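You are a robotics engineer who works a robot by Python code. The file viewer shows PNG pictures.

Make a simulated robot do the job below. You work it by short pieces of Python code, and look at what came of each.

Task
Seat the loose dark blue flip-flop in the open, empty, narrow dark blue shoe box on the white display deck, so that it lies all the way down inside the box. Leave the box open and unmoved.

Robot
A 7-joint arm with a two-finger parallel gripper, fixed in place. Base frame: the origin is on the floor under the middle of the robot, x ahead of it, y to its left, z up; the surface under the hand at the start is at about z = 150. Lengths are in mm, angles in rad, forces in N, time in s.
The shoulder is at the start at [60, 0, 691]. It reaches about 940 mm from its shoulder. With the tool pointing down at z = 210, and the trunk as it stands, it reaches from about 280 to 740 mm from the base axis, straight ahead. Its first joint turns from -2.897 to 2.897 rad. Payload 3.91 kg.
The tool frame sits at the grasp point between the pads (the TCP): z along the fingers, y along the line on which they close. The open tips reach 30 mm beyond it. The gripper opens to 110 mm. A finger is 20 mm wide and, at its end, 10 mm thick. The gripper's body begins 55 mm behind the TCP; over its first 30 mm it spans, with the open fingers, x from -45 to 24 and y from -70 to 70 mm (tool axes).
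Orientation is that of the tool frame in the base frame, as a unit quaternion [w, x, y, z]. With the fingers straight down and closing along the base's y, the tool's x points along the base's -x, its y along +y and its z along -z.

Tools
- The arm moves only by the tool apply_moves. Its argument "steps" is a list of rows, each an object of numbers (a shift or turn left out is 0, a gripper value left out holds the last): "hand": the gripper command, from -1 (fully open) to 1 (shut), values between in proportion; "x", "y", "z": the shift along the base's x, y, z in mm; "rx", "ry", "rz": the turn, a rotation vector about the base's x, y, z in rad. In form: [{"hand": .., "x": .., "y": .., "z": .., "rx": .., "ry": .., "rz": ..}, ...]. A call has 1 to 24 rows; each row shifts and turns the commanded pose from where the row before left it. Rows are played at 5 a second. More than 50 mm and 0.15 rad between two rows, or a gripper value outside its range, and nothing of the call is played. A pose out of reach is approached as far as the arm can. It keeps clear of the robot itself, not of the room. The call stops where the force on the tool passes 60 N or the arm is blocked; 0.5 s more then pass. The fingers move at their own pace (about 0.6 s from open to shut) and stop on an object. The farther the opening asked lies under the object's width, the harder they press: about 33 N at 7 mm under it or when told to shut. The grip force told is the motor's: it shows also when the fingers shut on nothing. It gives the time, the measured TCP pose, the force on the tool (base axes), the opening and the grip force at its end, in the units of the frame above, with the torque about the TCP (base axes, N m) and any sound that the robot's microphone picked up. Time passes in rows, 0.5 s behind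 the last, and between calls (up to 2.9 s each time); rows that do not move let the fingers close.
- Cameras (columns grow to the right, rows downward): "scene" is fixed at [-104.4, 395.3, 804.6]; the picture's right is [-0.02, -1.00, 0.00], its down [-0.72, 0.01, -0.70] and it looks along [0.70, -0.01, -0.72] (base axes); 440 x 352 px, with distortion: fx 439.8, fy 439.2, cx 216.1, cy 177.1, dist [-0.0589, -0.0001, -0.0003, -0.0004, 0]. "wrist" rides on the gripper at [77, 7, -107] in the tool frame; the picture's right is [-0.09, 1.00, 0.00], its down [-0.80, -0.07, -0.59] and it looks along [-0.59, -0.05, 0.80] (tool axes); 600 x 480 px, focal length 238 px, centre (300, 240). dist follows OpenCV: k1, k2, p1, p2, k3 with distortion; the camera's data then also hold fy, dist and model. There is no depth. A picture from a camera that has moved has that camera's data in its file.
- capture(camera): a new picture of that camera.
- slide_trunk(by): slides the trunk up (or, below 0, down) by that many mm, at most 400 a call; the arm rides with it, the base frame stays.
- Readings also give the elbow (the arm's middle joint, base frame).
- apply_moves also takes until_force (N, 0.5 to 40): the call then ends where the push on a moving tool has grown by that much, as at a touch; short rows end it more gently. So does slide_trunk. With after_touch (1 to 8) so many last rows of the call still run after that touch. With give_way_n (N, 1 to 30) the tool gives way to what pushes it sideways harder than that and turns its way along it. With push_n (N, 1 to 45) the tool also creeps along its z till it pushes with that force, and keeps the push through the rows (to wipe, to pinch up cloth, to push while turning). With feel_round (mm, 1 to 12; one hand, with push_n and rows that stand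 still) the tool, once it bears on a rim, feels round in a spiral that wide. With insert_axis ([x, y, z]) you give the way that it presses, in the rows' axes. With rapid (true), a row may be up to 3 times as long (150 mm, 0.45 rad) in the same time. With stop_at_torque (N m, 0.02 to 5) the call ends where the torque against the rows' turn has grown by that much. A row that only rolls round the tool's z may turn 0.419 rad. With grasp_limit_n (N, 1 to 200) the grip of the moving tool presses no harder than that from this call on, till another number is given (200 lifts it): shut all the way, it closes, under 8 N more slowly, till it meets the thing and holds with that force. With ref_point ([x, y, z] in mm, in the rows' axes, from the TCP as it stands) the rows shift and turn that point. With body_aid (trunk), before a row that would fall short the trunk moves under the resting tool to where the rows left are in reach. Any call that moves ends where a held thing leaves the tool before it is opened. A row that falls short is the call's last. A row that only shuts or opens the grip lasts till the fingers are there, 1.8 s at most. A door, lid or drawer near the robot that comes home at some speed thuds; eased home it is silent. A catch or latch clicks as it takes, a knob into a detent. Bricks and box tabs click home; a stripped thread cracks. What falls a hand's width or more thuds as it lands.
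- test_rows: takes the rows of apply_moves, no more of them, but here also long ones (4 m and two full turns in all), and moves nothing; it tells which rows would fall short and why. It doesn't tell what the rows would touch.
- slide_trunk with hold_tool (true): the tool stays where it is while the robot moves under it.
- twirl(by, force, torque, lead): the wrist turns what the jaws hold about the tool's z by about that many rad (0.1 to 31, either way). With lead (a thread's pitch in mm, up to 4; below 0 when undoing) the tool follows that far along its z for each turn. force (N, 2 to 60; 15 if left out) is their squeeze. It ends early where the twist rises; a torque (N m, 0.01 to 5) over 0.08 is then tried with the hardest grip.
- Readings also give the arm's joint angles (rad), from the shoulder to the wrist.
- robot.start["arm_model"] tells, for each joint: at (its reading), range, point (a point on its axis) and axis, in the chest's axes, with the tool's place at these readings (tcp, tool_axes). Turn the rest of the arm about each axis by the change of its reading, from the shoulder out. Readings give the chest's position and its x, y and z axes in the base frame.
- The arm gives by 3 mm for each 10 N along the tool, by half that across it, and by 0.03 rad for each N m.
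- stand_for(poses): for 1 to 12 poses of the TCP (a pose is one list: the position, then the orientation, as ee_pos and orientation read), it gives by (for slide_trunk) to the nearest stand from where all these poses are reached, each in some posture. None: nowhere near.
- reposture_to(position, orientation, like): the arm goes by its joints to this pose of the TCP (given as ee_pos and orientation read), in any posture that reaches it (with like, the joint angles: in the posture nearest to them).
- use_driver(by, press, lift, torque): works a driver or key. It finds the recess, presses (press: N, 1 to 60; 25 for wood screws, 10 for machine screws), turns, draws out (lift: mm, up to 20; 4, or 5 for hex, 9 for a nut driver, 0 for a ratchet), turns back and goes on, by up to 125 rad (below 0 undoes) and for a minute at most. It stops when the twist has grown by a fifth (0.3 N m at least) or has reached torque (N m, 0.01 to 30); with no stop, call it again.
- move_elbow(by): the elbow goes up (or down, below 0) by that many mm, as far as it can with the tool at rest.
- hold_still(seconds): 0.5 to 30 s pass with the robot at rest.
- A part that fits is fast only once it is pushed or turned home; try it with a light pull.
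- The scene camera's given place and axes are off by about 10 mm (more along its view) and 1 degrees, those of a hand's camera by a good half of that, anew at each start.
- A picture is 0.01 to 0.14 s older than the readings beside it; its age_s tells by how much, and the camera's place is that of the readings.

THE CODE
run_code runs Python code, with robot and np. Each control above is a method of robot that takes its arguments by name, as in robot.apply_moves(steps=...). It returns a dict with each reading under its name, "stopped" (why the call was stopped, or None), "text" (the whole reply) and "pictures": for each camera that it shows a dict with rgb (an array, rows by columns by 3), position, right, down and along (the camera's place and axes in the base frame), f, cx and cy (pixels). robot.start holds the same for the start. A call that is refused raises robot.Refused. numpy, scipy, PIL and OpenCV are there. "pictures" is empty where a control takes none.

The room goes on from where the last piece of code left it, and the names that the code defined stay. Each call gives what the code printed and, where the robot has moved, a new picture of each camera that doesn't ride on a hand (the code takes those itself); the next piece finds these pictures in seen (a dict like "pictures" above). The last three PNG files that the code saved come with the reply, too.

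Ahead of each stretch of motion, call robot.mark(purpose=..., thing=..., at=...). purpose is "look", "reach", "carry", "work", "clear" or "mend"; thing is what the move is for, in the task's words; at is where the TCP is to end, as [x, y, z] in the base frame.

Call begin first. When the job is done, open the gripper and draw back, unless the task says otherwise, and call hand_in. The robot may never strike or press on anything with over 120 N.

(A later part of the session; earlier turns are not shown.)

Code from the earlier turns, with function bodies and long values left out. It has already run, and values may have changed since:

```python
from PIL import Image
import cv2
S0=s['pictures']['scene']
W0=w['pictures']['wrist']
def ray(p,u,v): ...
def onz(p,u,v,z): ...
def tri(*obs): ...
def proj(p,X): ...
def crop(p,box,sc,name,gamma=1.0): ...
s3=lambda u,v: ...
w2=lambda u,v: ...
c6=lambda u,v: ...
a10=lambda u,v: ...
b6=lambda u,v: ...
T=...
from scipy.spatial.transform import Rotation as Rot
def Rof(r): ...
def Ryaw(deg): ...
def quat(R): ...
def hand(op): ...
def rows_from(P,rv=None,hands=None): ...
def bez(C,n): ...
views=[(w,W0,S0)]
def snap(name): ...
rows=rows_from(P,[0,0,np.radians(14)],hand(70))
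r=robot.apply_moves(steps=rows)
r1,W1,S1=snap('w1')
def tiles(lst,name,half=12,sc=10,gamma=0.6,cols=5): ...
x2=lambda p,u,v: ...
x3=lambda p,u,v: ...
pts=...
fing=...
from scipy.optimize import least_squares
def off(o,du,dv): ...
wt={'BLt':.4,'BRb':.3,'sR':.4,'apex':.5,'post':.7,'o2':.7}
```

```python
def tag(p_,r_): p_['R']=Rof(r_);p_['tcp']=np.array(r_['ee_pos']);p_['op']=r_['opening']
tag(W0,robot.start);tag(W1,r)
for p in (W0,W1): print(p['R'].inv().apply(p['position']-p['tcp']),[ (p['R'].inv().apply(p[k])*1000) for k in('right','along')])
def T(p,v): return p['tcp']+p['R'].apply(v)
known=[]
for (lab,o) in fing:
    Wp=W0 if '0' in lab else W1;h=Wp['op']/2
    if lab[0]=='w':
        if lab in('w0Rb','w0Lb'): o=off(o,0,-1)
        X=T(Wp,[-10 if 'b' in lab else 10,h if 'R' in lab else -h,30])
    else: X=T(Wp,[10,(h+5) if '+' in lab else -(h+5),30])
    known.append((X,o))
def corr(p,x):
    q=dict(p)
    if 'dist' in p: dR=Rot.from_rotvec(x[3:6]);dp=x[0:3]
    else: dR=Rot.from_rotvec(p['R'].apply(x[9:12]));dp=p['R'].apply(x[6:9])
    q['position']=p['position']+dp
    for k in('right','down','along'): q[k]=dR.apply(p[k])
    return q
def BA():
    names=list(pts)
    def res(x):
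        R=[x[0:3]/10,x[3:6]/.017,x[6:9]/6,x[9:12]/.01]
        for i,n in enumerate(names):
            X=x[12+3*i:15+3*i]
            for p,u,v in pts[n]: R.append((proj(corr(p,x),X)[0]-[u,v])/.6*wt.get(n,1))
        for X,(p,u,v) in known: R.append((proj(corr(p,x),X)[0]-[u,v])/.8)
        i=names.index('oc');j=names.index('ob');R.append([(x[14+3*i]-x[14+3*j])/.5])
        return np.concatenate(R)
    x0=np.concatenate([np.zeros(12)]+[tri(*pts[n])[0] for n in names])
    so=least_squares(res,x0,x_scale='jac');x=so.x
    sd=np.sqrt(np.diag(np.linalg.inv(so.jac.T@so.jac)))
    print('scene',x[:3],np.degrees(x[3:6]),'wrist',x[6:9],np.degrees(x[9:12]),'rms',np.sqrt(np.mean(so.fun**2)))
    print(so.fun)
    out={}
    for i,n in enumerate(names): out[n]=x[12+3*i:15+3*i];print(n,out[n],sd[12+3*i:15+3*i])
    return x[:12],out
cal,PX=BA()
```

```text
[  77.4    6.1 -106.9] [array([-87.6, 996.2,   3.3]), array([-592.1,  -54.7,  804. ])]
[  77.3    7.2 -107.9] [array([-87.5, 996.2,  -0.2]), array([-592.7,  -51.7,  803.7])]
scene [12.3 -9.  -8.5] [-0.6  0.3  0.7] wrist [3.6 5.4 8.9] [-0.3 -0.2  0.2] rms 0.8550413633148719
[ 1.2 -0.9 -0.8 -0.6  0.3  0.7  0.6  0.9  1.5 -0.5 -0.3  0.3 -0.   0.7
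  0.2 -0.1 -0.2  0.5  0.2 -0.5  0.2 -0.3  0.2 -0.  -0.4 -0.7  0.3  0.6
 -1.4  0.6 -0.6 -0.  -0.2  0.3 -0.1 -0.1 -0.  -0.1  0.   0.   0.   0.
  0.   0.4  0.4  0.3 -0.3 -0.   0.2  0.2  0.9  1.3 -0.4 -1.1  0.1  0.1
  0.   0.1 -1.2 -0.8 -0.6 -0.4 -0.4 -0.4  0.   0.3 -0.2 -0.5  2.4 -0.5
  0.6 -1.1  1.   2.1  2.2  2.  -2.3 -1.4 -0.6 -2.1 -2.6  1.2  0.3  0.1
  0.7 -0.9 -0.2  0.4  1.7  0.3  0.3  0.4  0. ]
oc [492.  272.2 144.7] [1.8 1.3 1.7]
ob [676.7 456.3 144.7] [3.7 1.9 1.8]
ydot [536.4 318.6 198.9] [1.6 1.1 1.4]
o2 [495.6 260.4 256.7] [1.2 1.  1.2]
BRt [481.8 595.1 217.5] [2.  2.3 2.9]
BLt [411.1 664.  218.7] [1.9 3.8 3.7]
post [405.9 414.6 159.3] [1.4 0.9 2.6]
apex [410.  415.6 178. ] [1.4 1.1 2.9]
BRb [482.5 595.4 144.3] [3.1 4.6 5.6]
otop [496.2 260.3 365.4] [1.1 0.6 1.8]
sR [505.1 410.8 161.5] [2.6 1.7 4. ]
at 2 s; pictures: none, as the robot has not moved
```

```python
cS0,cW0,cW1=corr(S0,cal),corr(W0,cal),corr(W1,cal)
def ortho(p,z,c,ang,size=(300,160),sc=4,gamma=0.5):
    a=np.radians(ang);e1=np.array([np.cos(a),np.sin(a),0]);e2=np.array([-np.sin(a),np.cos(a),0])
    U,V=np.meshgrid((np.arange(size[0]*sc)/sc-size[0]/2),-(np.arange(size[1]*sc)/sc-size[1]/2))
    X=np.array([c[0],c[1],z])+U[...,None]*e1+V[...,None]*e2
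    uv=proj(p,X.reshape(-1,3)).reshape(U.shape+(2,)).astype(np.float32)
    im=cv2.remap((255*(p['rgb']/255.)**gamma).astype(np.uint8),uv[...,0],uv[...,1],cv2.INTER_CUBIC)
    for x in range(-(size[0]//40)*20,size[0]//2,20):
        for y in range(-(size[1]//40)*20,size[1]//2,20):
            cv2.circle(im,(int((x+size[0]/2)*sc),int((size[1]/2-y)*sc)),3 if x==y==0 else 1,(255,255,0),-1)
    return im
Image.fromarray(np.vstack([ortho(p,159,(465,430),16,(260,110)) for p in(cW1,cW0,cS0)])).save('a.png')
def dens(L,n=200):
    L=np.array(L,float);s=np.r_[0,np.cumsum(np.linalg.norm(np.diff(L,axis=0),axis=1))];t=np.linspace(0,s[-1],n)
    return np.stack([np.interp(t,s,L[:,0]),np.interp(t,s,L[:,1])],1)
a_=np.radians(16);e1=np.array([np.cos(a_),np.sin(a_),0]);e2=np.array([-np.sin(a_),np.cos(a_),0]);C0=np.array([465,430,0])
for nm,l1,l0 in (('R',[(385,395),(365,450),(345,510),(328,570),(313,640),(304,710),(305,770),(315,820)],[(467,225),(455,280),(432,370),(405,460),(375,560),(340,645),(315,705),(298,742)]),
                 ('L',[(403,395),(425,450),(450,510),(475,570),(503,640),(530,710),(553,770)],[(470,222),(497,275),(525,340),(545,410),(547,480),(540,560),(527,605),(514,645)])):
    D=dens(l0)
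    for u,v in l1:
        o1=(cW1,220+(u+.5)/6-.5,70+(v+.5)/6-.5)
        best=min((tri(o1,(cW0,)+b6(*d)[1:]) for d in D),key=lambda t:t[1][0])
        X=best[0];print(nm,X,best[1],'local',np.array([(X-C0)@e1,(X-C0)@e2]),'scene px',(proj(cS0,X)[0]-[140,145]+.5)*10)
```

```text
R [413.  414.9 177.1] [0.1, 0.1] local [-54.1  -0.2] scene px [547.6 683.8]
R [421.2 412.7 181.1] [0.0, 0.0] local [-46.9  -4.6] scene px [560.3 634.8]
R [430.  410.5 185.1] [0.1, 0.1] local [-39.   -9.1] scene px [573.  583.7]
R [439.8 408.6 187.1] [0.1, 0.1] local [-30.1 -13.6] scene px [584.3 536.1]
R [452.2 407.2 187.8] [0.1, 0.1] local [-18.6 -18.4] scene px [593.1 483.3]
R [466.5 406.6 185.8] [0.0, 0.0] local [ -5.  -22.9] scene px [598.  433.7]
R [482.3 407.2 178.1] [0.1, 0.1] local [ 10.3 -26.7] scene px [597.  400.1]
R [499.7 409.6 165.8] [0.0, 0.0] local [ 27.7 -29.2] scene px [587.4 377.9]
L [412.2 417.9 179.2] [0.0, 0.0] local [-54.1   2.9] scene px [530.6 679.8]
L [419.4 422.5 182. ] [0.1, 0.1] local [-45.9   5.4] scene px [505.9 639.2]
L [427.6 427.8 184.5] [0.1, 0.1] local [-36.6   8.2] scene px [477.8 595.8]
L [436.8 433.4 185.1] [0.1, 0.1] local [-26.2  11. ] scene px [448.9 555.4]
L [449.4 440.3 182.4] [0.1, 0.1] local [-12.2  14.2] scene px [415.2 513.6]
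L [465.  448.2 175.5] [0.0, 0.0] local [ 5.  17.5] scene px [379.  475.9]
L [483.  456.6 162.4] [0.0, 0.0] local [24.6 20.6] scene px [344.2 452. ]
at 2 s; pictures: a.png
```

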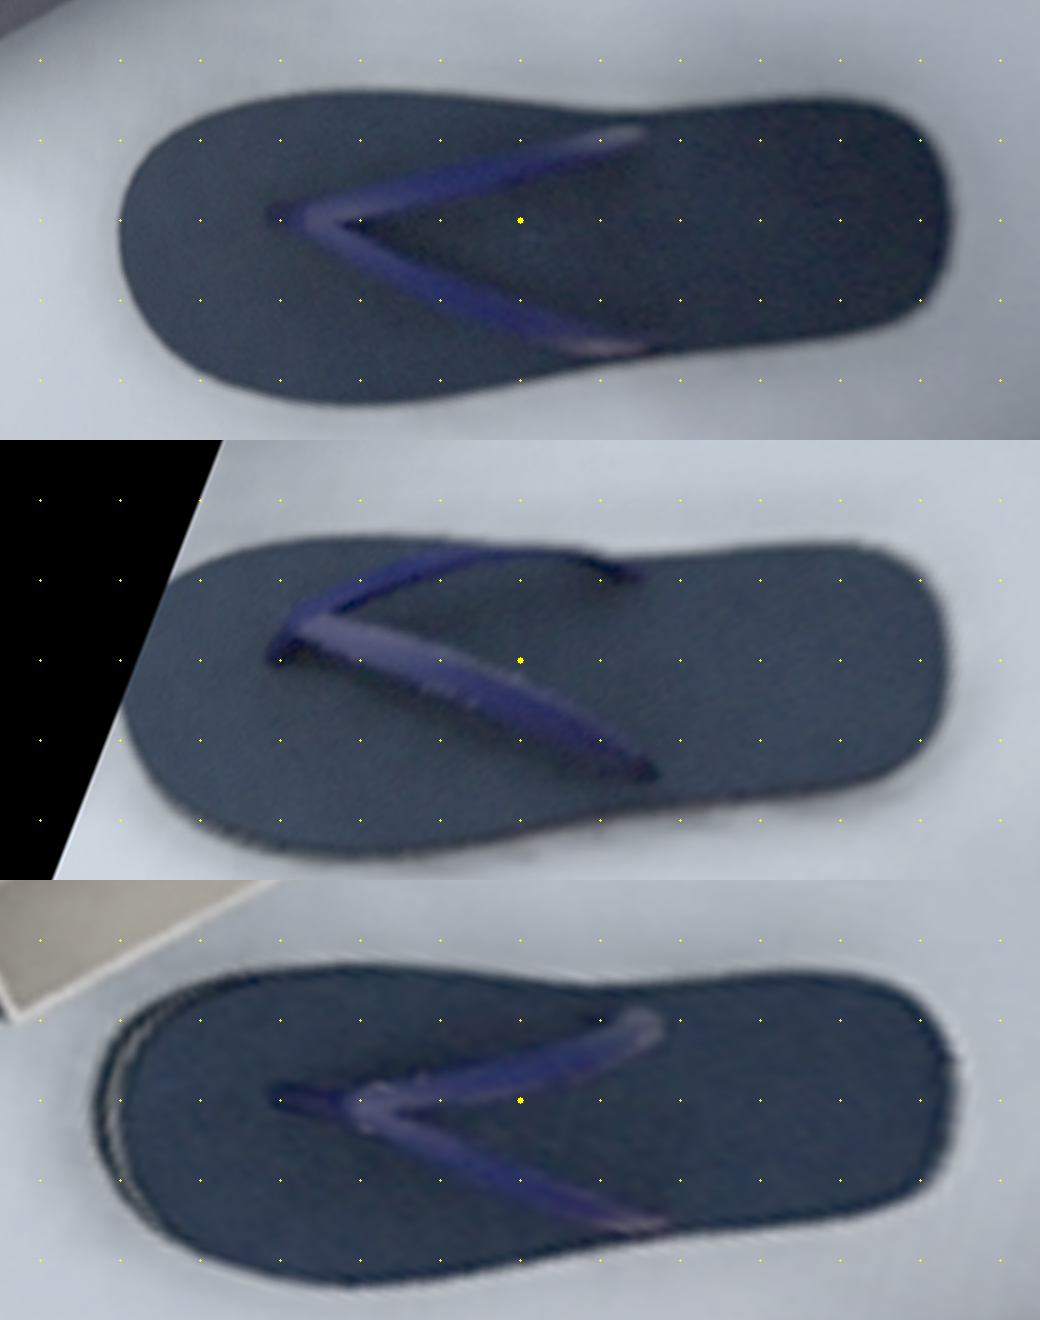

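```python
robot.mark(purpose='reach',thing='dark blue flip-flop',at=[449.6,422,195])
P=bez([[435,427,330],[449,422,300],[449,422,232]],5)
r=robot.apply_moves(steps=rows_from(P,None,hand(66)));print(r['text'])
r2,W2,S2=snap('w2');tag(W2,r)
print(W2['R'].inv().apply(W2['position']-W2['tcp']))
crop(W2,(190,40,390,310),4,'a.png',0.45)
crop(S2,(130,110,260,255),8,'b.png',0.6)
```

```text
time_s: 4.0
ee_pos: [448.7, 422.6, 232.1]
orientation: [-0.001, -0.121, 0.993, 0.002]
wrist_force: [0.4, 0.1, 0.5]
moment: [0.0, 0.02, 0.03]
opening: 65.9
grip_force: 0.1
joint angles: [-0.822, 1.365, 0.007, 1.302, -0.009, 0.471, 0.588]
elbow: [316.9, 279.7, 734.1]
joints allow a turn about the tool's z of: [3.142, -4.189]
trunk travel left (down, up): [-136.0, 474.0]
chest position: [0.0, 0.4, 690.2]
chest axes: [[1.0, 0.0, 0.0], [0.0, 1.0, -0.0002], [0.0, 0.0002, 1.0]]
[  78.2    7.8 -107.1]
at 4 s; pictures: scene, w2.png, a.png, b.png
```

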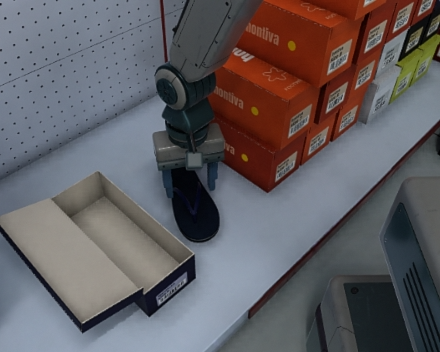

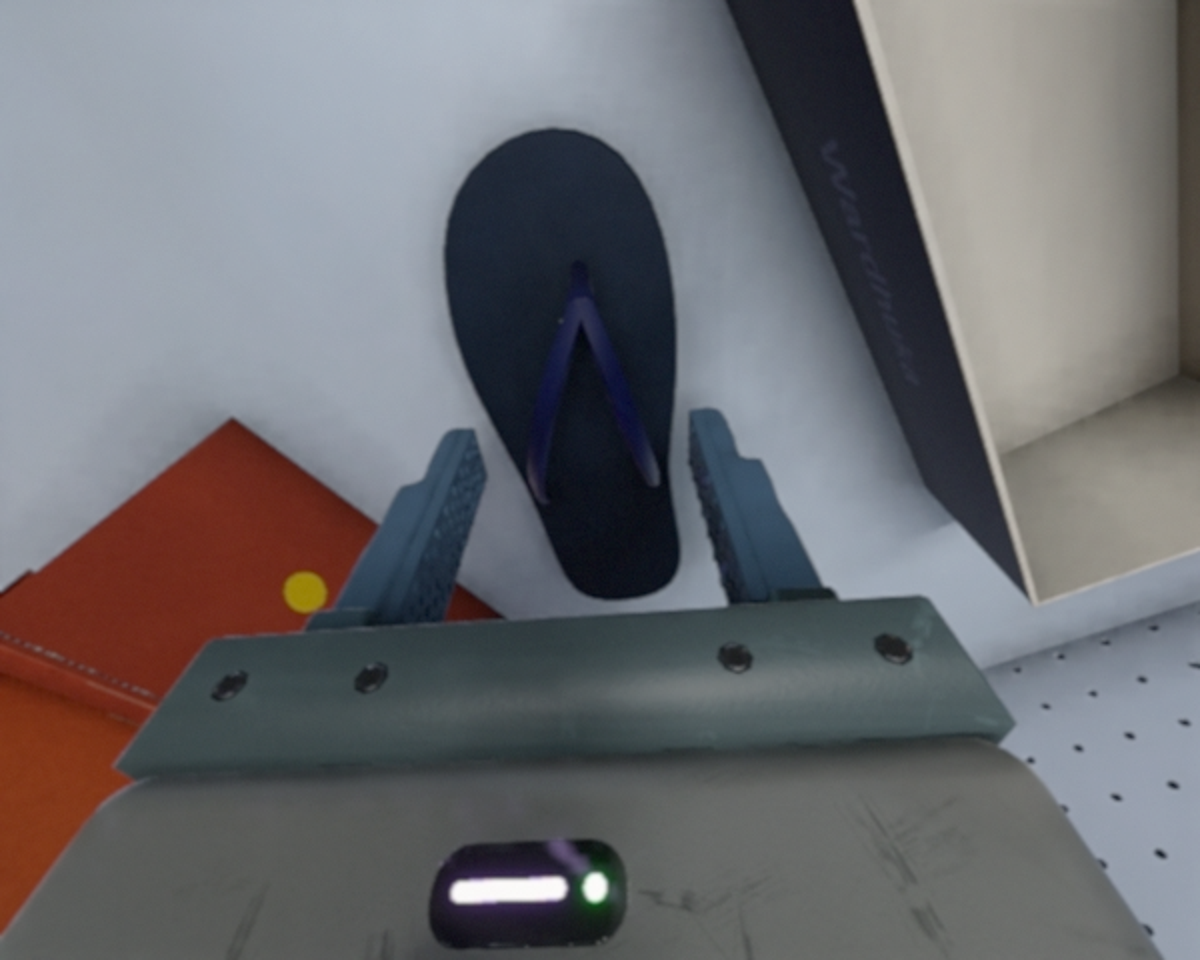

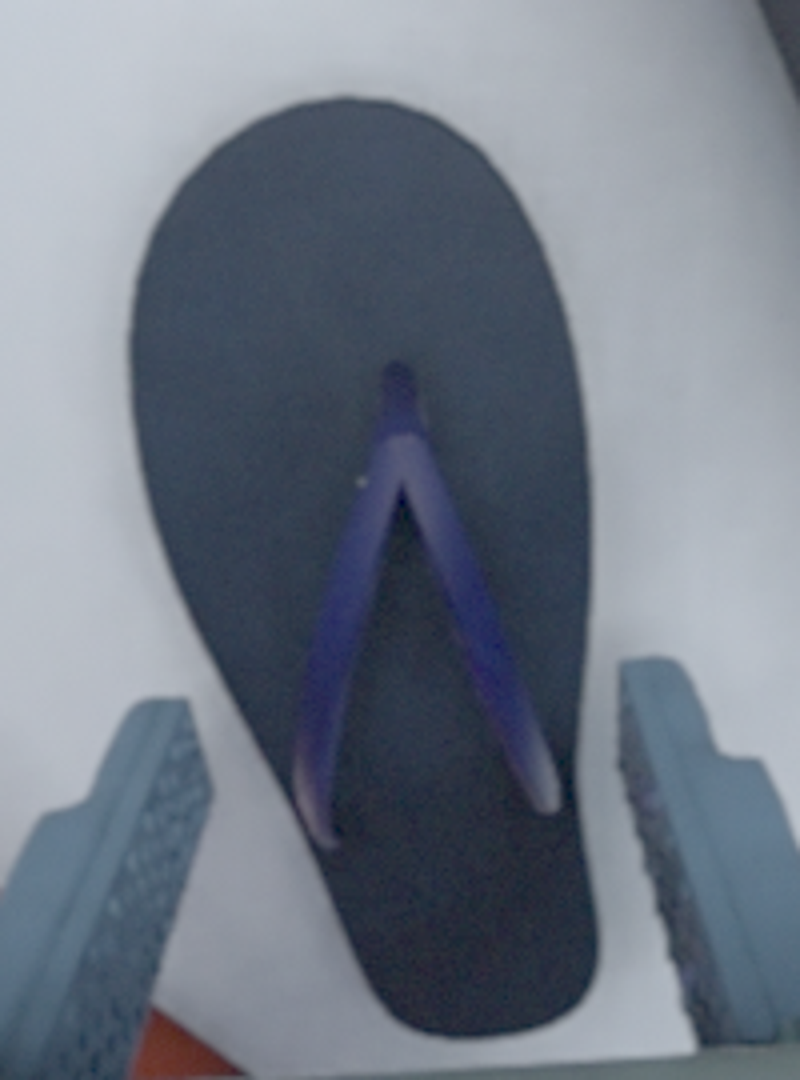

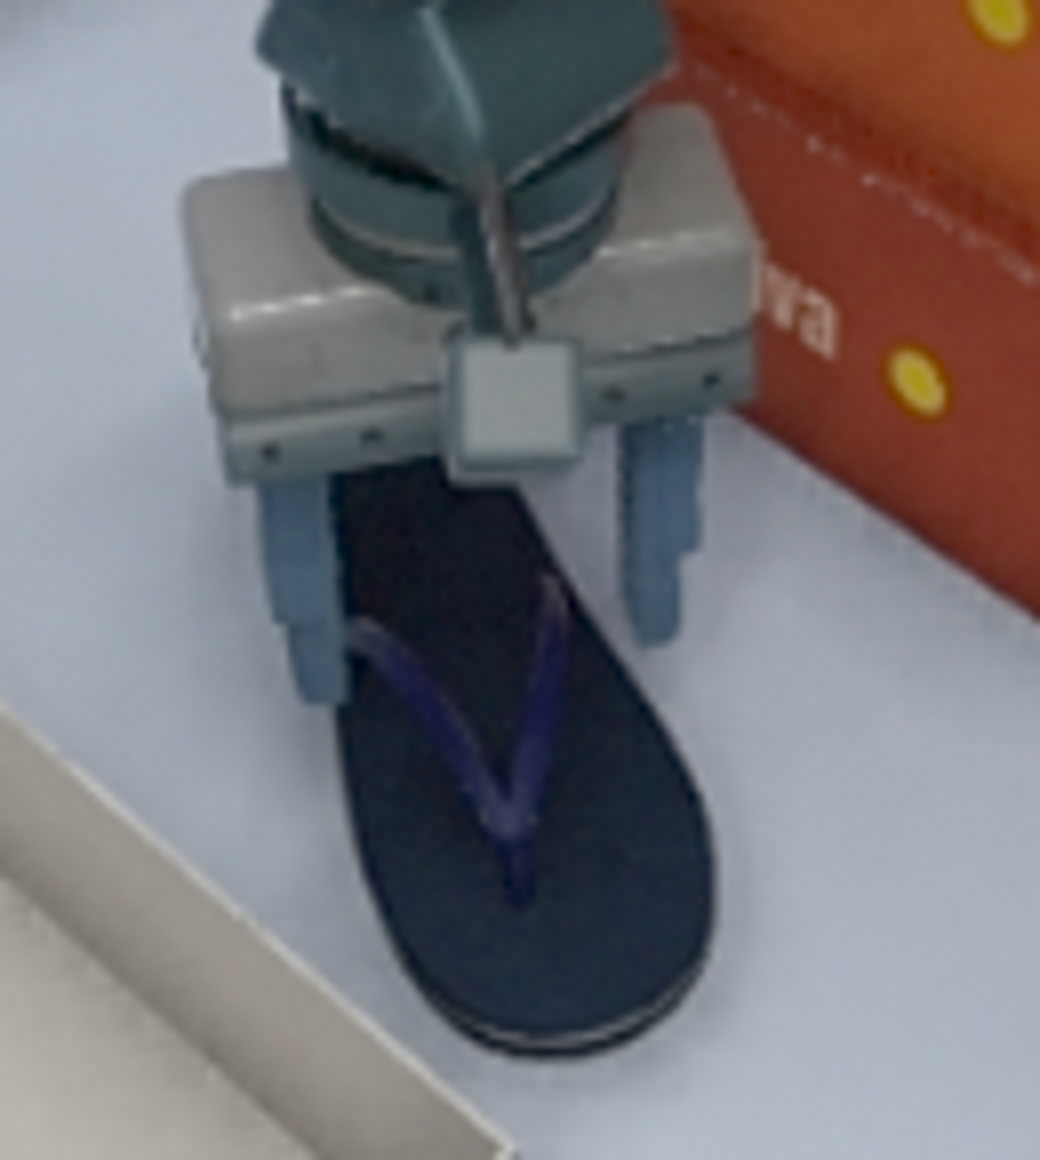

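```python
a4=lambda u,v:(W2,190+(u+.5)/4-.5,40+(v+.5)/4-.5)
b8=lambda u,v:(S2,130+(u+.5)/8-.5,110+(v+.5)/8-.5)
pts['oc'].append(x2(W2,232,417));pts['ydot'].append(x2(W2,305,592));pts['BRt'].append(x2(W2,1034,605))
pts['post'].append(a4(398,374));pts['apex'].append(a4(402,450))
pts['BLb']=[x2(W1,991,321),x2(W2,1180,374)];wt['BLb']=.6
pts['BRo']=[w2(1118,183),x2(W2,926,487)];wt['BRo']=.6
pts['crotch']=[a10(540,655),(W1,220+395.5/6-.5,70+425.5/6-.5),a4(402,484)];wt['crotch']=.5
h=W2['op']/2
known+=[(T(W2,[10,h,30]),a4(619,660)),(T(W2,[10,-h,30]),a4(189,697)),(T(W2,[-10,h,30]),a4(617,762)),(T(W2,[-10,-h,30]),a4(214,792)),
        (T(W2,[10,h+5,30]),b8(326,704)),(T(W2,[10,-h-5,30]),b8(657,643))]
cal,PX=BA()
cS0,cW0,cW1,cW2=[corr(p,cal) for p in (S0,W0,W1,W2)]
Image.fromarray(np.vstack([ortho(p,PX['post'][2],W2['tcp'],14,(280,110)) for p in(cW2,cW0)]+[ortho(cW2,185,W2['tcp'],14,(280,110))])).save('a.png')
```

```text
scene [ 12.7 -12.   -9.9] [-0.4  0.2  0.8] wrist [3.8 3.9 9. ] [-0.6 -0.4 -0.1] rms 0.8827564979362519
[ 1.3 -1.2 -1.  -0.4  0.2  0.8  0.6  0.7  1.5 -1.  -0.6 -0.1 -0.1  0.9
  0.  -0.3 -0.5  0.3  0.2  0.4 -0.1 -0.3 -0.  -0.3 -0.1 -0.1 -0.4 -0.7
  0.3  1.  -0.1 -0.3 -1.5  0.7 -0.6 -0.  -0.3  0.3  0.2 -0.4 -0.1  0.4
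  0.2 -0.5  0.   0.1  0.   0.  -0.   0.7  0.2 -0.2 -0.1 -0.9 -0.1  0.9
 -0.  -0.2  1.3  2.   0.1 -0.4 -0.5 -0.9  0.   0.   0.   0.  -1.2 -0.8
 -0.6 -0.3 -0.5 -0.4 -0.   0.2 -0.2 -0.4 -0.2  0.7  0.1 -0.5  0.4  0.1
 -0.3 -0.1 -0.4  0.2  0.1 -0.5 -0.2  0.4  3.1 -0.9  1.  -1.7  1.5  1.6
  2.6  1.5 -1.4 -1.9  0.1 -2.7 -2.   0.7  0.8 -0.4  0.6 -0.9  0.1  0.1
  1.6  0.7  0.3  0.7 -1.7  0.3 -1.  -0.3 -1.9  2.1  0.4  2.2  0.6 -0.5
  0.3 -0.2  0. ]
oc [492.7 273.3 144.7] [1.  0.9 1.2]
ob [678.  457.9 144.6] [2.4 1.3 1.3]
ydot [536.9 319.7 199.5] [1.  0.7 0.9]
o2 [496.3 261.  256.3] [1.  0.8 1.2]
BRt [481.2 594.5 220. ] [1.  1.3 1.1]
BLt [410.4 663.5 220.8] [1.7 3.6 3.4]
post [405.6 415.1 160.1] [0.7 0.5 2.1]
apex [410.8 416.6 179.8] [0.9 0.6 2.4]
BRb [481.6 595.5 147.3] [2.8 4.5 5.2]
otop [496.7 260.4 365.1] [1.1 0.5 1.8]
sR [505.  411.7 162.9] [2.2 1.5 3.8]
BLb [409.9 662.3 152.2] [1.1 4.1 3.3]
BRo [481.6 595.  148.5] [2.2 3.7 4. ]
crotch [416.4 417.5 181.5] [1.9 0.6 5.3]
at 4 s; pictures: a.png
```

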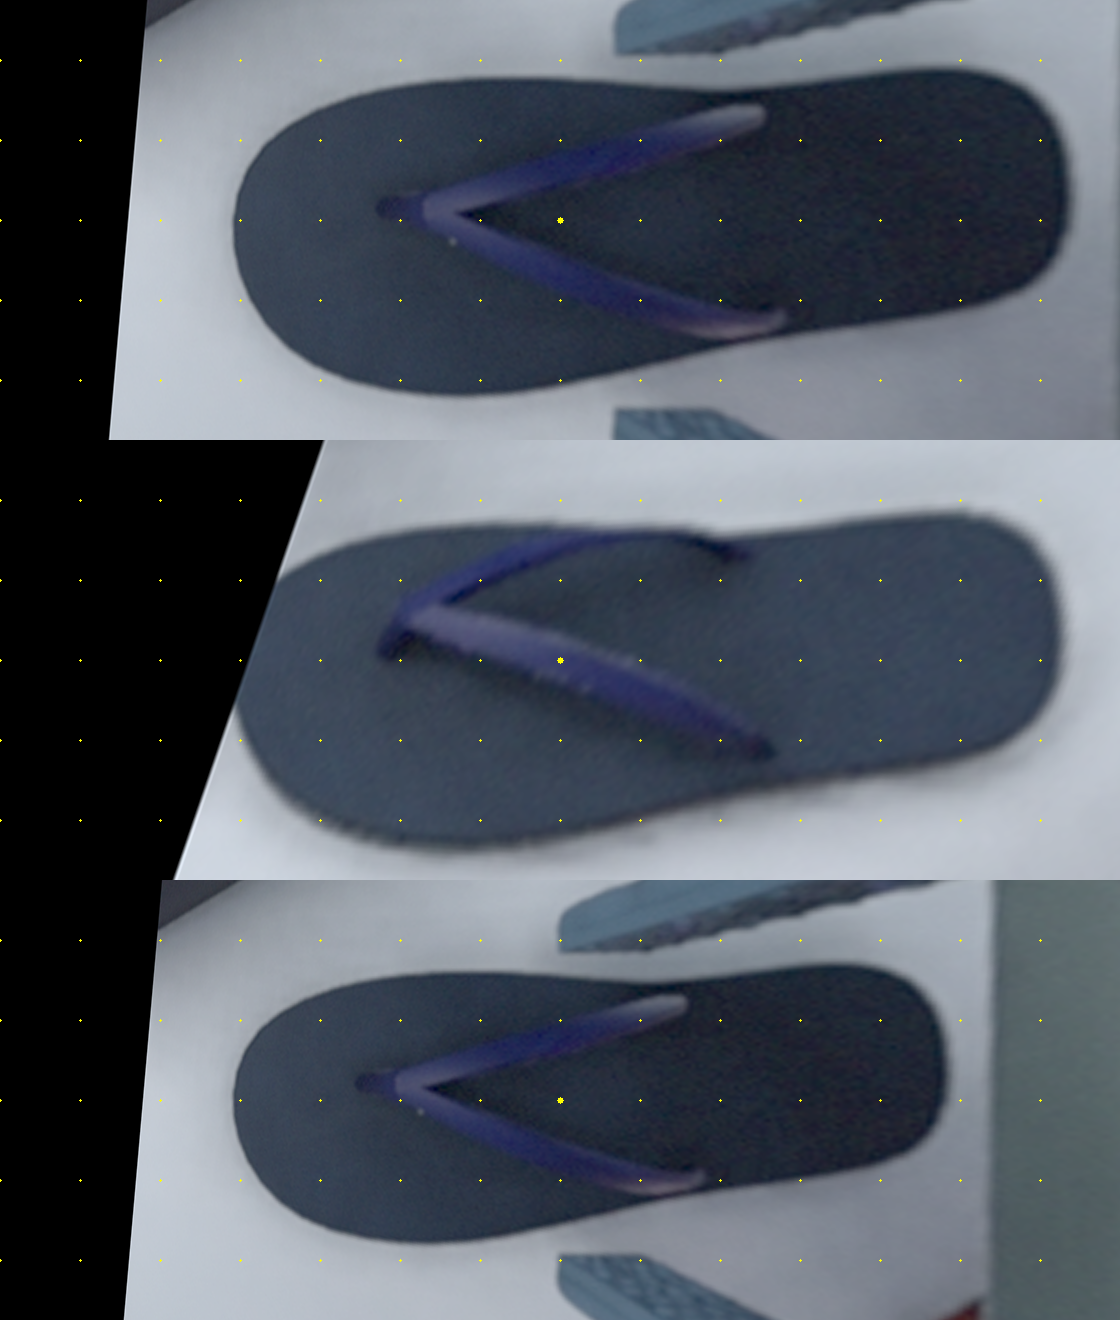

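```python
robot.mark(purpose='reach',thing='dark blue flip-flop',at=[452,423.5,196.5])
P=bez([[448.7,422.6,232.1],[452,423.6,220],[452,423.6,196.5]],3)
rows=rows_from(P)+[dict(hand=1.0)]
r=robot.apply_moves(steps=rows,grasp_limit_n=16);print(r['text'])
r3,W3,S3=snap('w3');tag(W3,r)
crop(W3,(170,40,410,310),4,'a.png',0.45)
crop(S3,(130,110,260,255),8,'b.png',0.6)
```

```text
time_s: 6.3
ee_pos: [451.2, 424.0, 195.9]
orientation: [-0.001, -0.121, 0.993, 0.002]
wrist_force: [0.4, -0.3, 0.4]
moment: [0.0, 0.05, 0.0]
opening: 43.5
grip_force: 15.3
joint angles: [-0.82, 1.463, 0.007, 1.201, -0.009, 0.476, 0.586]
elbow: [320.6, 281.4, 697.3]
joints allow a turn about the tool's z of: [2.967, -4.189]
trunk travel left (down, up): [-136.0, 474.0]
chest position: [0.0, 0.4, 690.2]
chest axes: [[1.0, 0.0, 0.0], [0.0, 1.0, -0.0002], [0.0, 0.0002, 1.0]]
at 6 s; pictures: scene, w3.png, a.png, b.png
```

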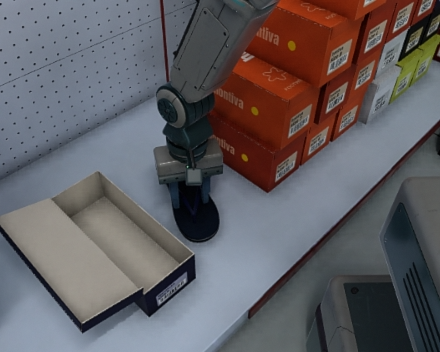

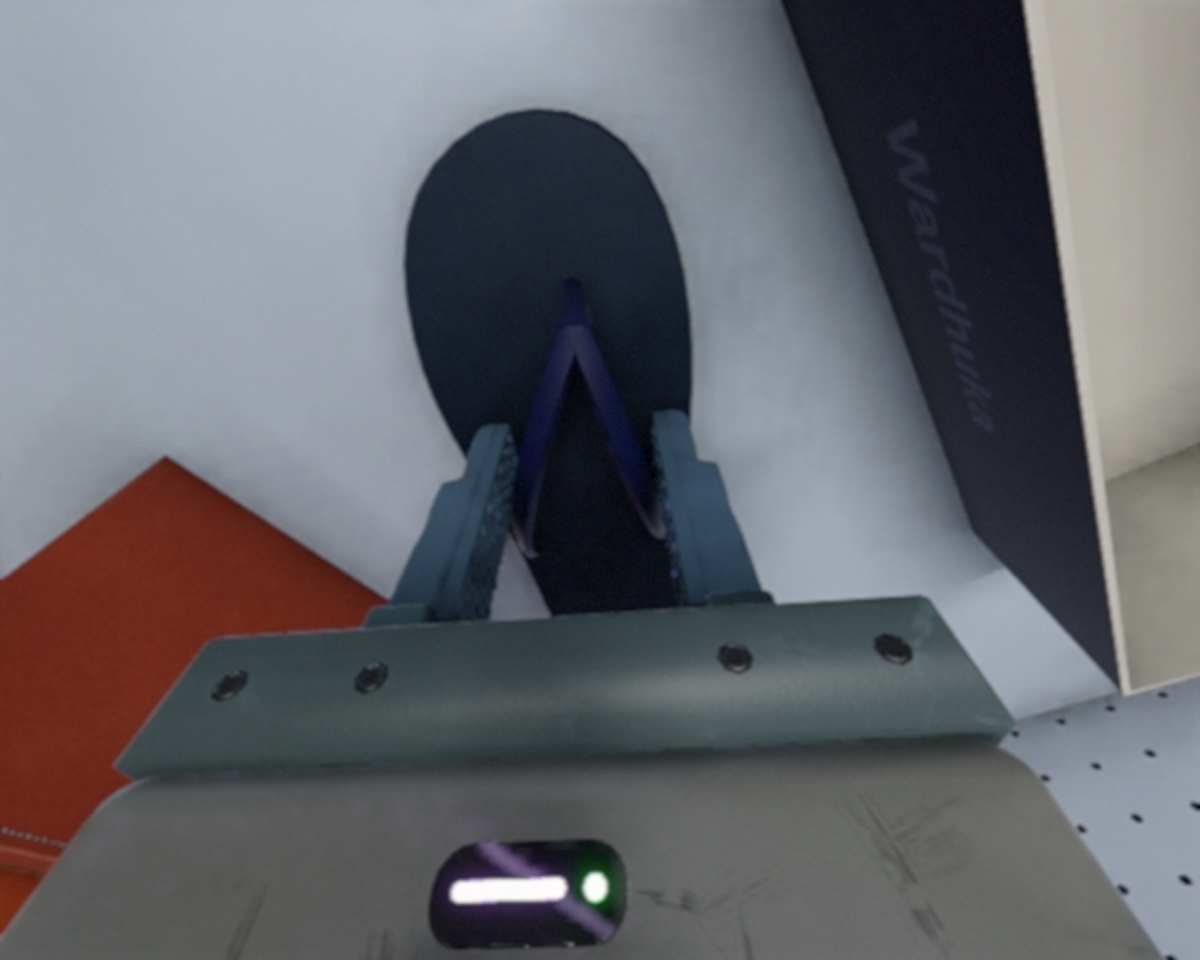

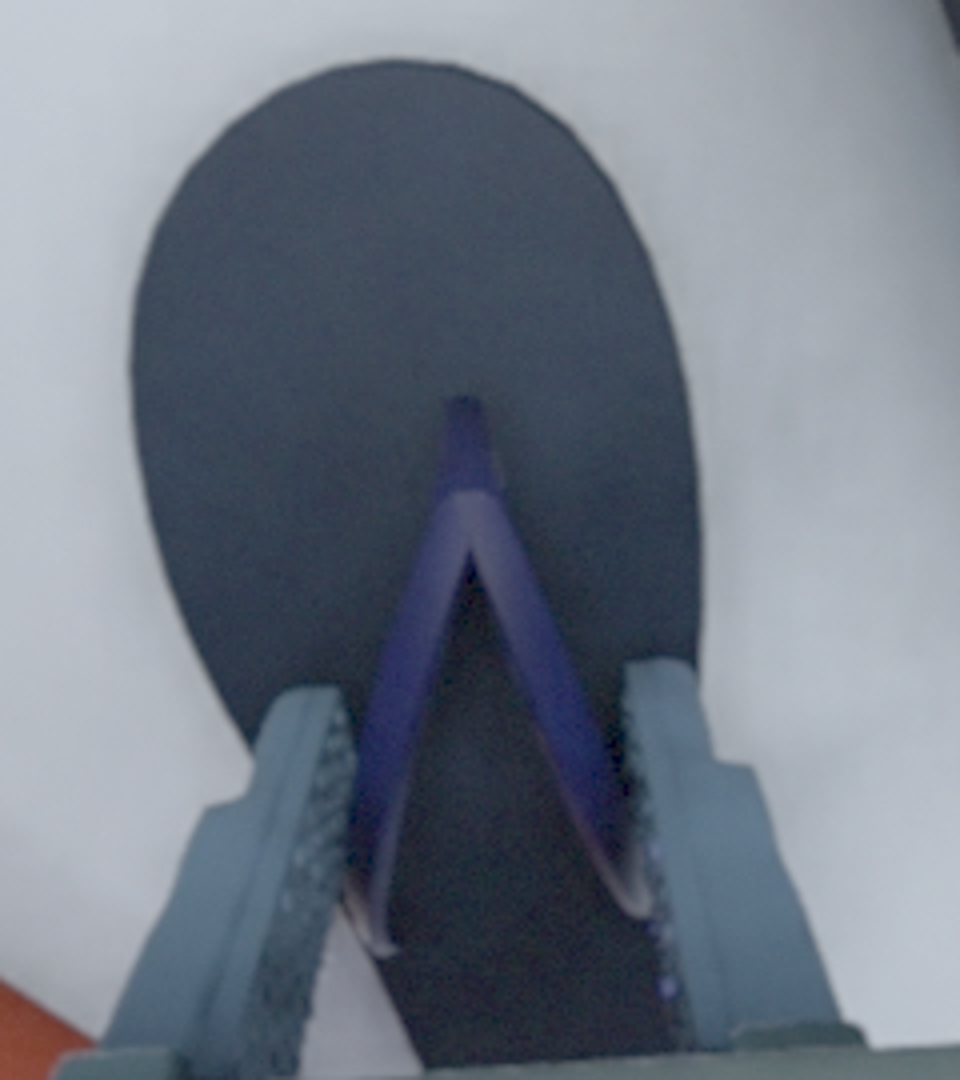

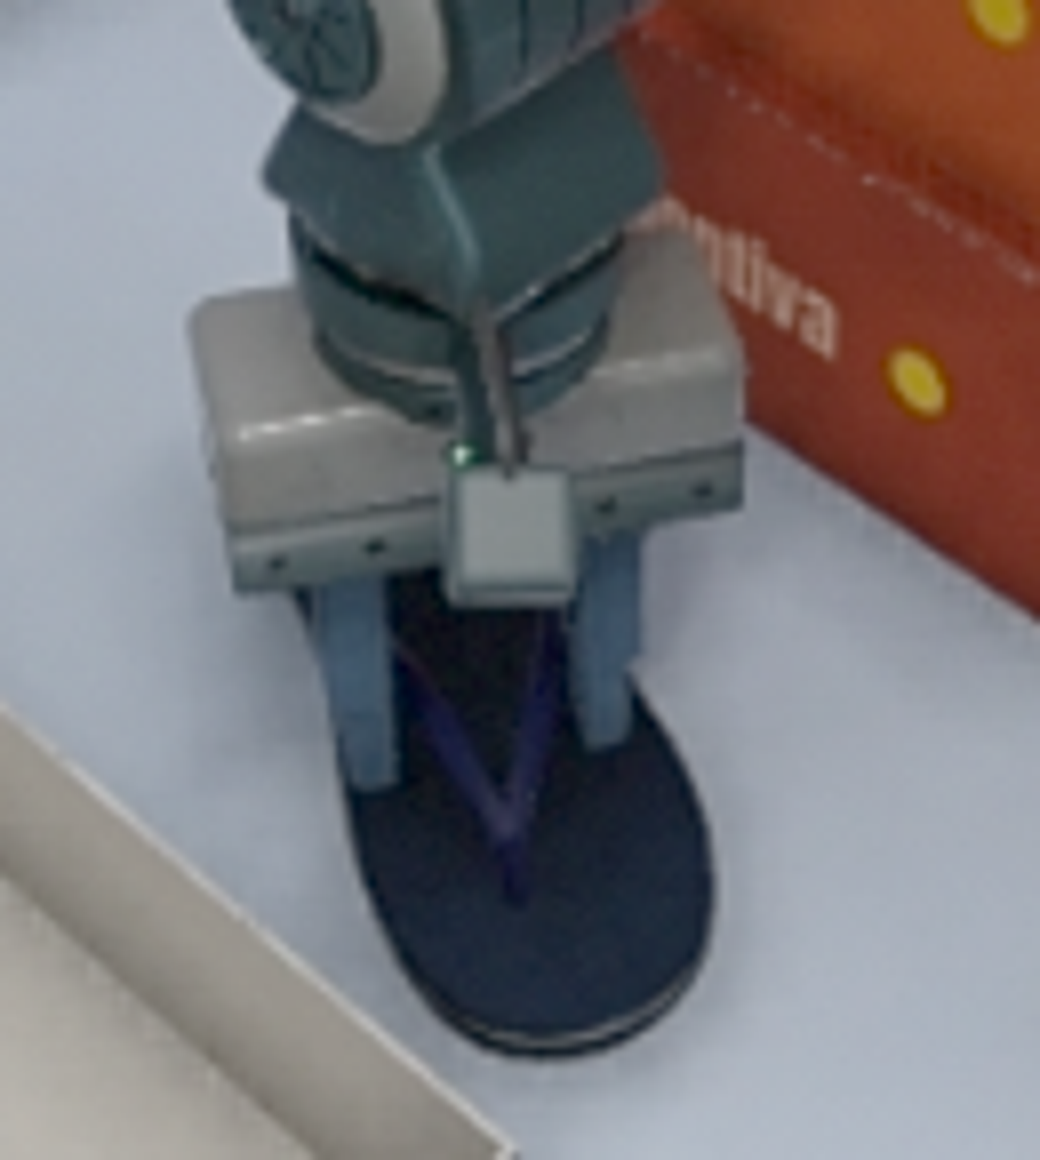

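```python
robot.mark(purpose='carry',thing='dark blue flip-flop',at=[442,433,305])
P=bez([[451.2,424,196],[451.2,424,250],[451,424,290],[442,433,305]],6)
r=robot.apply_moves(steps=rows_from(P));print(r['text'])
r4,W4,S4=snap('w4');tag(W4,r)
crop(W4,(170,40,410,310),4,'a.png',0.45)
crop(S4,(110,80,260,235),7,'b.png',0.6)
```

```text
time_s: 7.9
ee_pos: [444.2, 431.5, 304.1]
orientation: [-0.001, -0.121, 0.993, 0.001]
wrist_force: [-0.4, 0.3, 0.4]
moment: [0.0, 0.0, -0.01]
opening: 43.6
grip_force: 15.2
joint angles: [-0.84, 1.203, 0.003, 1.41, -0.002, 0.527, 0.6]
elbow: [306.0, 273.7, 793.1]
joints allow a turn about the tool's z of: [3.142, -4.363]
trunk travel left (down, up): [-136.0, 474.0]
chest position: [0.1, 0.4, 690.2]
chest axes: [[1.0, 0.0, -0.0001], [0.0, 1.0, -0.0003], [0.0001, 0.0003, 1.0]]
at 8 s; pictures: scene, w4.png, a.png, b.png
```

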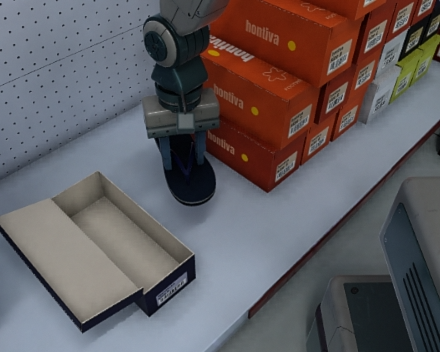

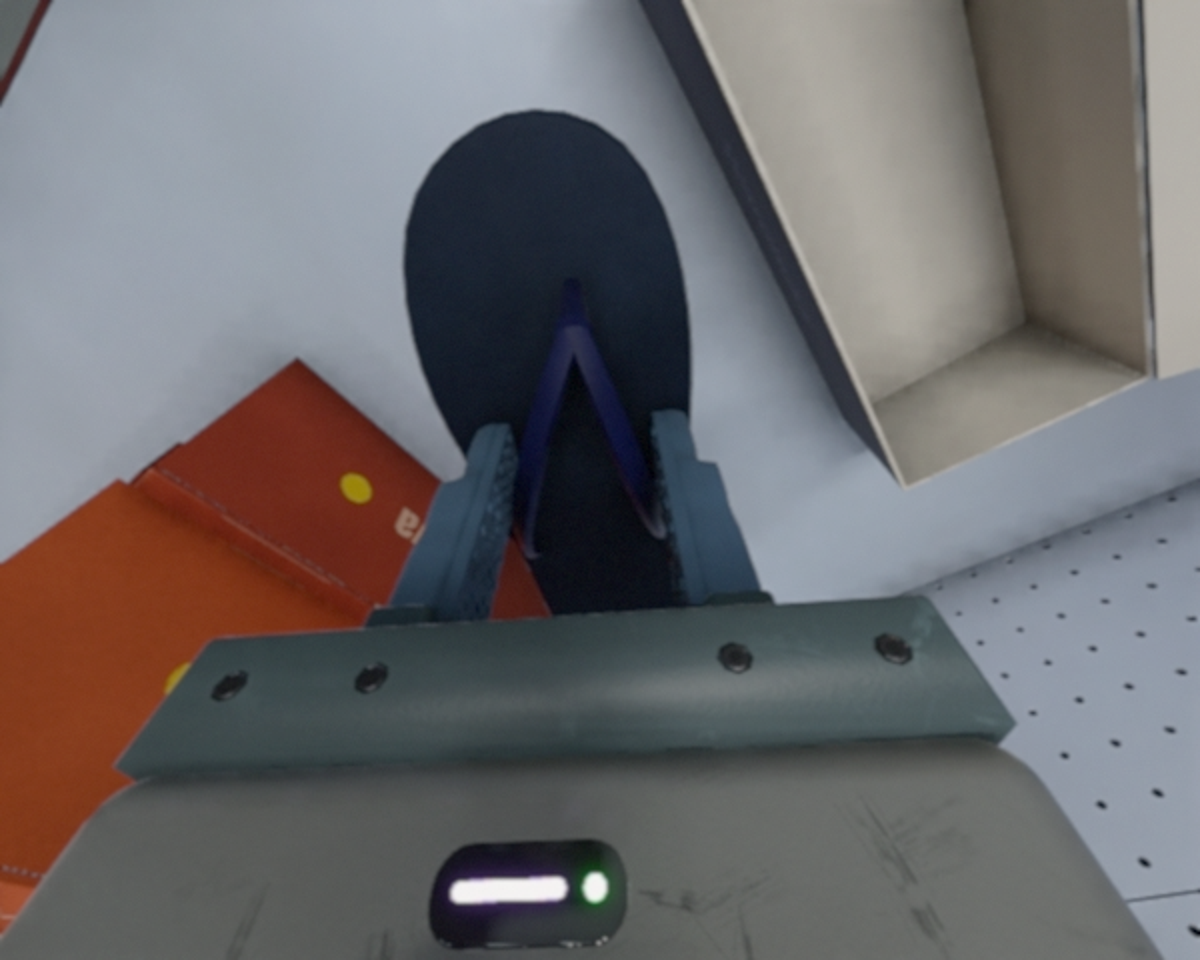

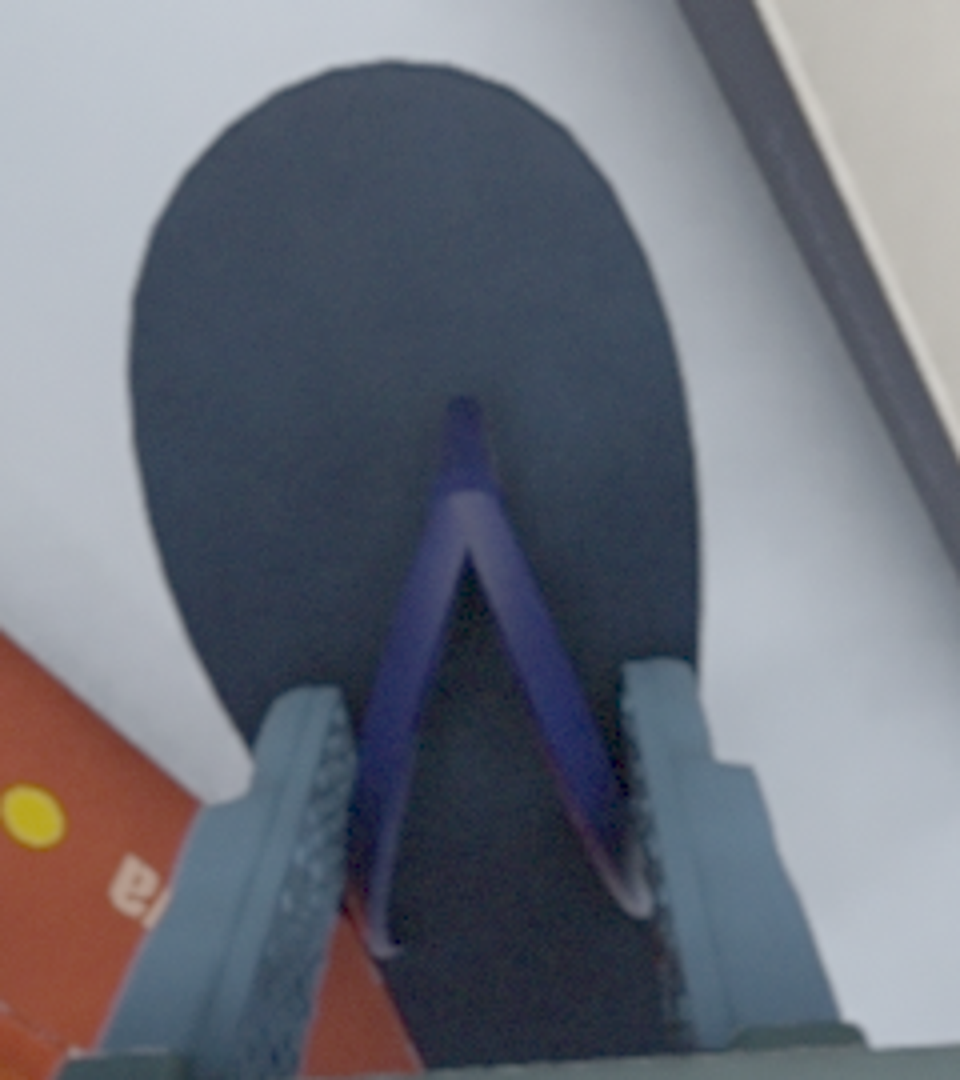

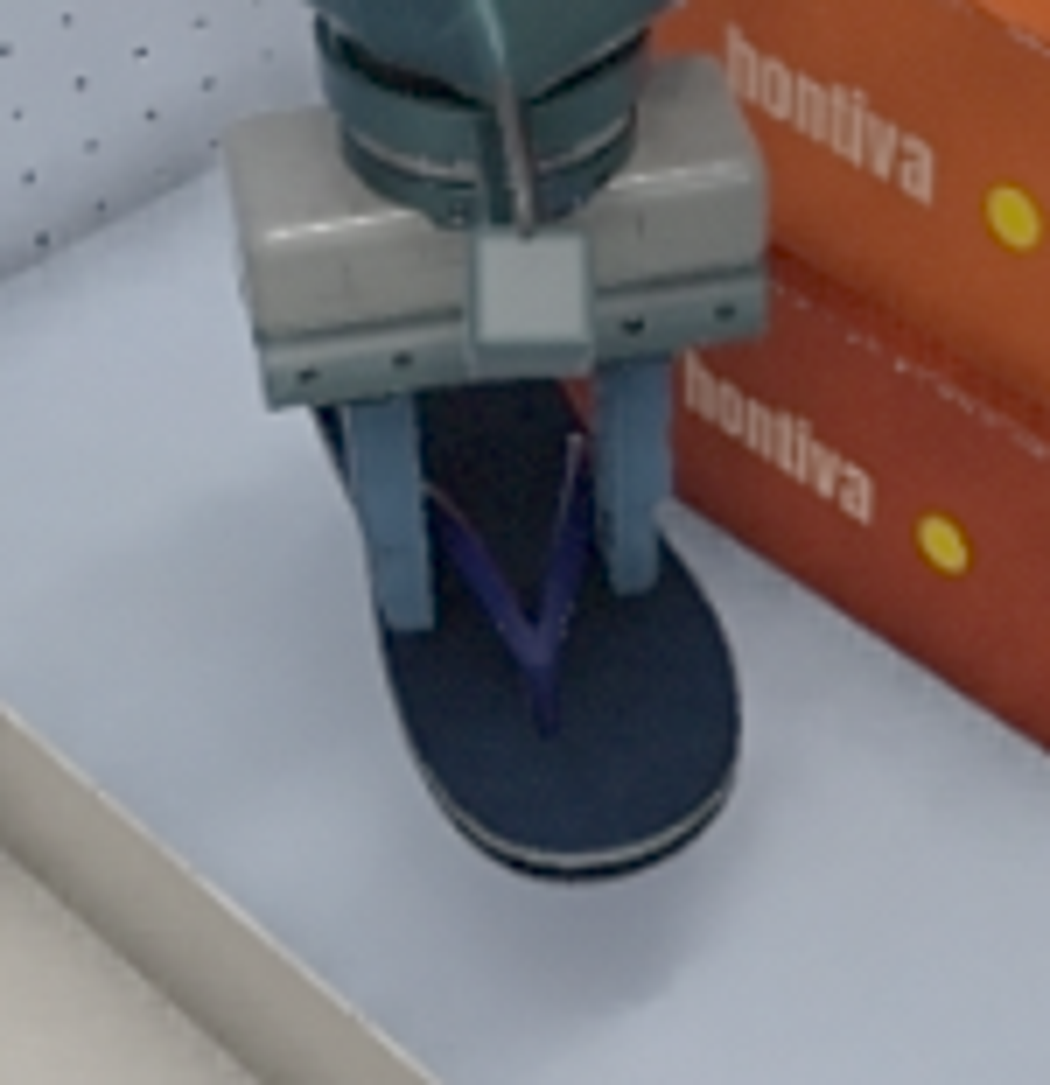

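```python
pts['oc']+=[x2(W3,166,455),x2(W4,297,357)];pts['ydot'].append(x2(W4,356,488));pts['BRt']+=[x2(W3,1123,696),x2(W4,904,487)]
pts['BLb'].append(x2(W4,1026,321));pts['BRo'].append(x2(W3,974,531));pts['BLt'].append(x2(W4,1149,377))
cal,PX=BA()
cS0,cW0,cW1,cW2,cW3,cW4=[corr(p,cal) for p in (S0,W0,W1,W2,W3,W4)]
zr=PX['BRt'][2]
FRt=onz(cS0,*c6(1168,561)[1:],zr);FLt=onz(cS0,*c6(864,812)[1:],zr)
print(FRt,FLt)
for p,uv in((cW1,[(651,0),(879,471)]),(cW2,[(853,0),(1034,605)]),(cW3,[(1023,0),(1123,696)]),(cW4,[(682,0),(904,487)]),(cW4,[(1131,0),(1149,377)]),(cW1,[(1049,0),(1090,372)])):
    A,B=[onz(*x2(p,*q),zr) for q in uv];print(A,B,np.degrees(np.arctan2(*(B-A)[[1,0]])))
print(np.degrees(np.arctan2(*(PX['BRt']-FRt)[[1,0]])))
BC=(FRt+FLt+PX['BRt']+PX['BLt'])/4;print('centre',BC)
Image.fromarray(np.vstack([ortho(p,zr,BC,44.5,(300,130),gamma=.8) for p in(cS0,cW4)])).save('a.png')
Image.fromarray(np.vstack([ortho(p,160,W3['tcp'],14,(280,110)) for p in(cW2,cW3)])).save('b.png')
```

```text
scene [ 12.5 -10.3 -12. ] [-0.5  0.1  0.7] wrist [4.  4.4 9.1] [-0.4 -0.4 -0. ] rms 1.012421517440597
[ 1.2 -1.  -1.2 -0.5  0.1  0.7  0.7  0.7  1.5 -0.7 -0.8 -0.1 -0.2  0.3
  1.3 -1.1 -1.4  0.2 -2.3  1.2  2.9 -1.1 -1.5  0.7 -0.3 -0.3 -0.2 -0.3
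 -0.1 -0.  -0.1 -0.4  0.5  1.  -0.1 -0.5 -0.4  0.  -1.3  0.6 -0.5  0.
 -0.3  0.3  1.  -0.7 -0.7  0.6  0.2  1.6  1.4 -3.  -1.3  1.8  0.1 -0.1
  0.6  0.1 -0.4 -0.1 -0.1  1.3  0.4 -0.2  0.1 -0.9 -0.4  1.1 -0.1  0.2
  1.5  2.   0.2 -0.4 -0.7 -0.8  0.1  0.1  0.1  0.1 -1.1 -0.8 -0.6 -0.3
 -0.5 -0.3  0.1  0.3 -0.3 -0.5  0.2  0.7  0.2 -0.4 -0.4 -0.1  1.3  0.2
 -0.5  0.1 -0.4 -0.4 -0.6  0.3  0.3 -0.6 -0.4  0.5  3.1 -0.7  1.1 -1.8
  1.5  1.7  2.7  1.4 -1.5 -1.8  0.1 -2.8 -2.1  0.8  0.8 -0.5  0.7 -1.1
  0.2  0.   1.4  0.8  0.2  0.8 -1.8  0.5 -1.  -0.3 -2.   2.2  0.5  2.2
  0.3 -0.3  0.   0.   0. ]
oc [491.9 273.3 147.3] [0.8 0.8 0.9]
ob [675.8 456.9 147.3] [2.1 1.2 1.1]
ydot [537.4 319.3 199.4] [0.9 0.6 0.9]
o2 [496.5 260.6 256.6] [0.9 0.8 1.2]
BRt [480.3 592.3 221.7] [0.7 0.9 0.7]
BLt [410.1 661.8 222.1] [1.3 3.4 2.9]
post [406.  414.9 158.9] [0.7 0.5 1.9]
apex [411.3 416.4 178.6] [0.8 0.6 2.3]
BRb [482.3 594.4 146.8] [2.7 4.5 5.2]
otop [496.8 260.3 364.9] [1.1 0.5 1.8]
sR [505.6 411.1 162.5] [2.2 1.5 3.8]
BLb [410.2 662.6 151.4] [1.  3.4 2.9]
BRo [482.3 595.1 148. ] [1.9 3.  2.9]
crotch [416.3 417.4 182. ] [1.9 0.6 5.3]
[297.2 410.7 221.7] [225.  481.8 221.7]
[321.4 431.9 221.7] [477.9 591.8 221.7] 45.60986827389897
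[343.9 453.7 221.7] [479.4 591.5 221.7] 45.485796828006805
[351.6 460.3 221.7] [482.2 593.4 221.7] 45.52614580852708
[332.3 442.6 221.7] [479.  592.3 221.7] 45.57021926220102
[313.  564.3 221.7] [410.3 663.  221.7] 45.446675642049186
[302.1 553.8 221.7] [410.2 661.4 221.7] 44.88318122559865
44.7653880032298
centre [353.2 536.6 221.8]
at 8 s; pictures: a.png, b.png
```

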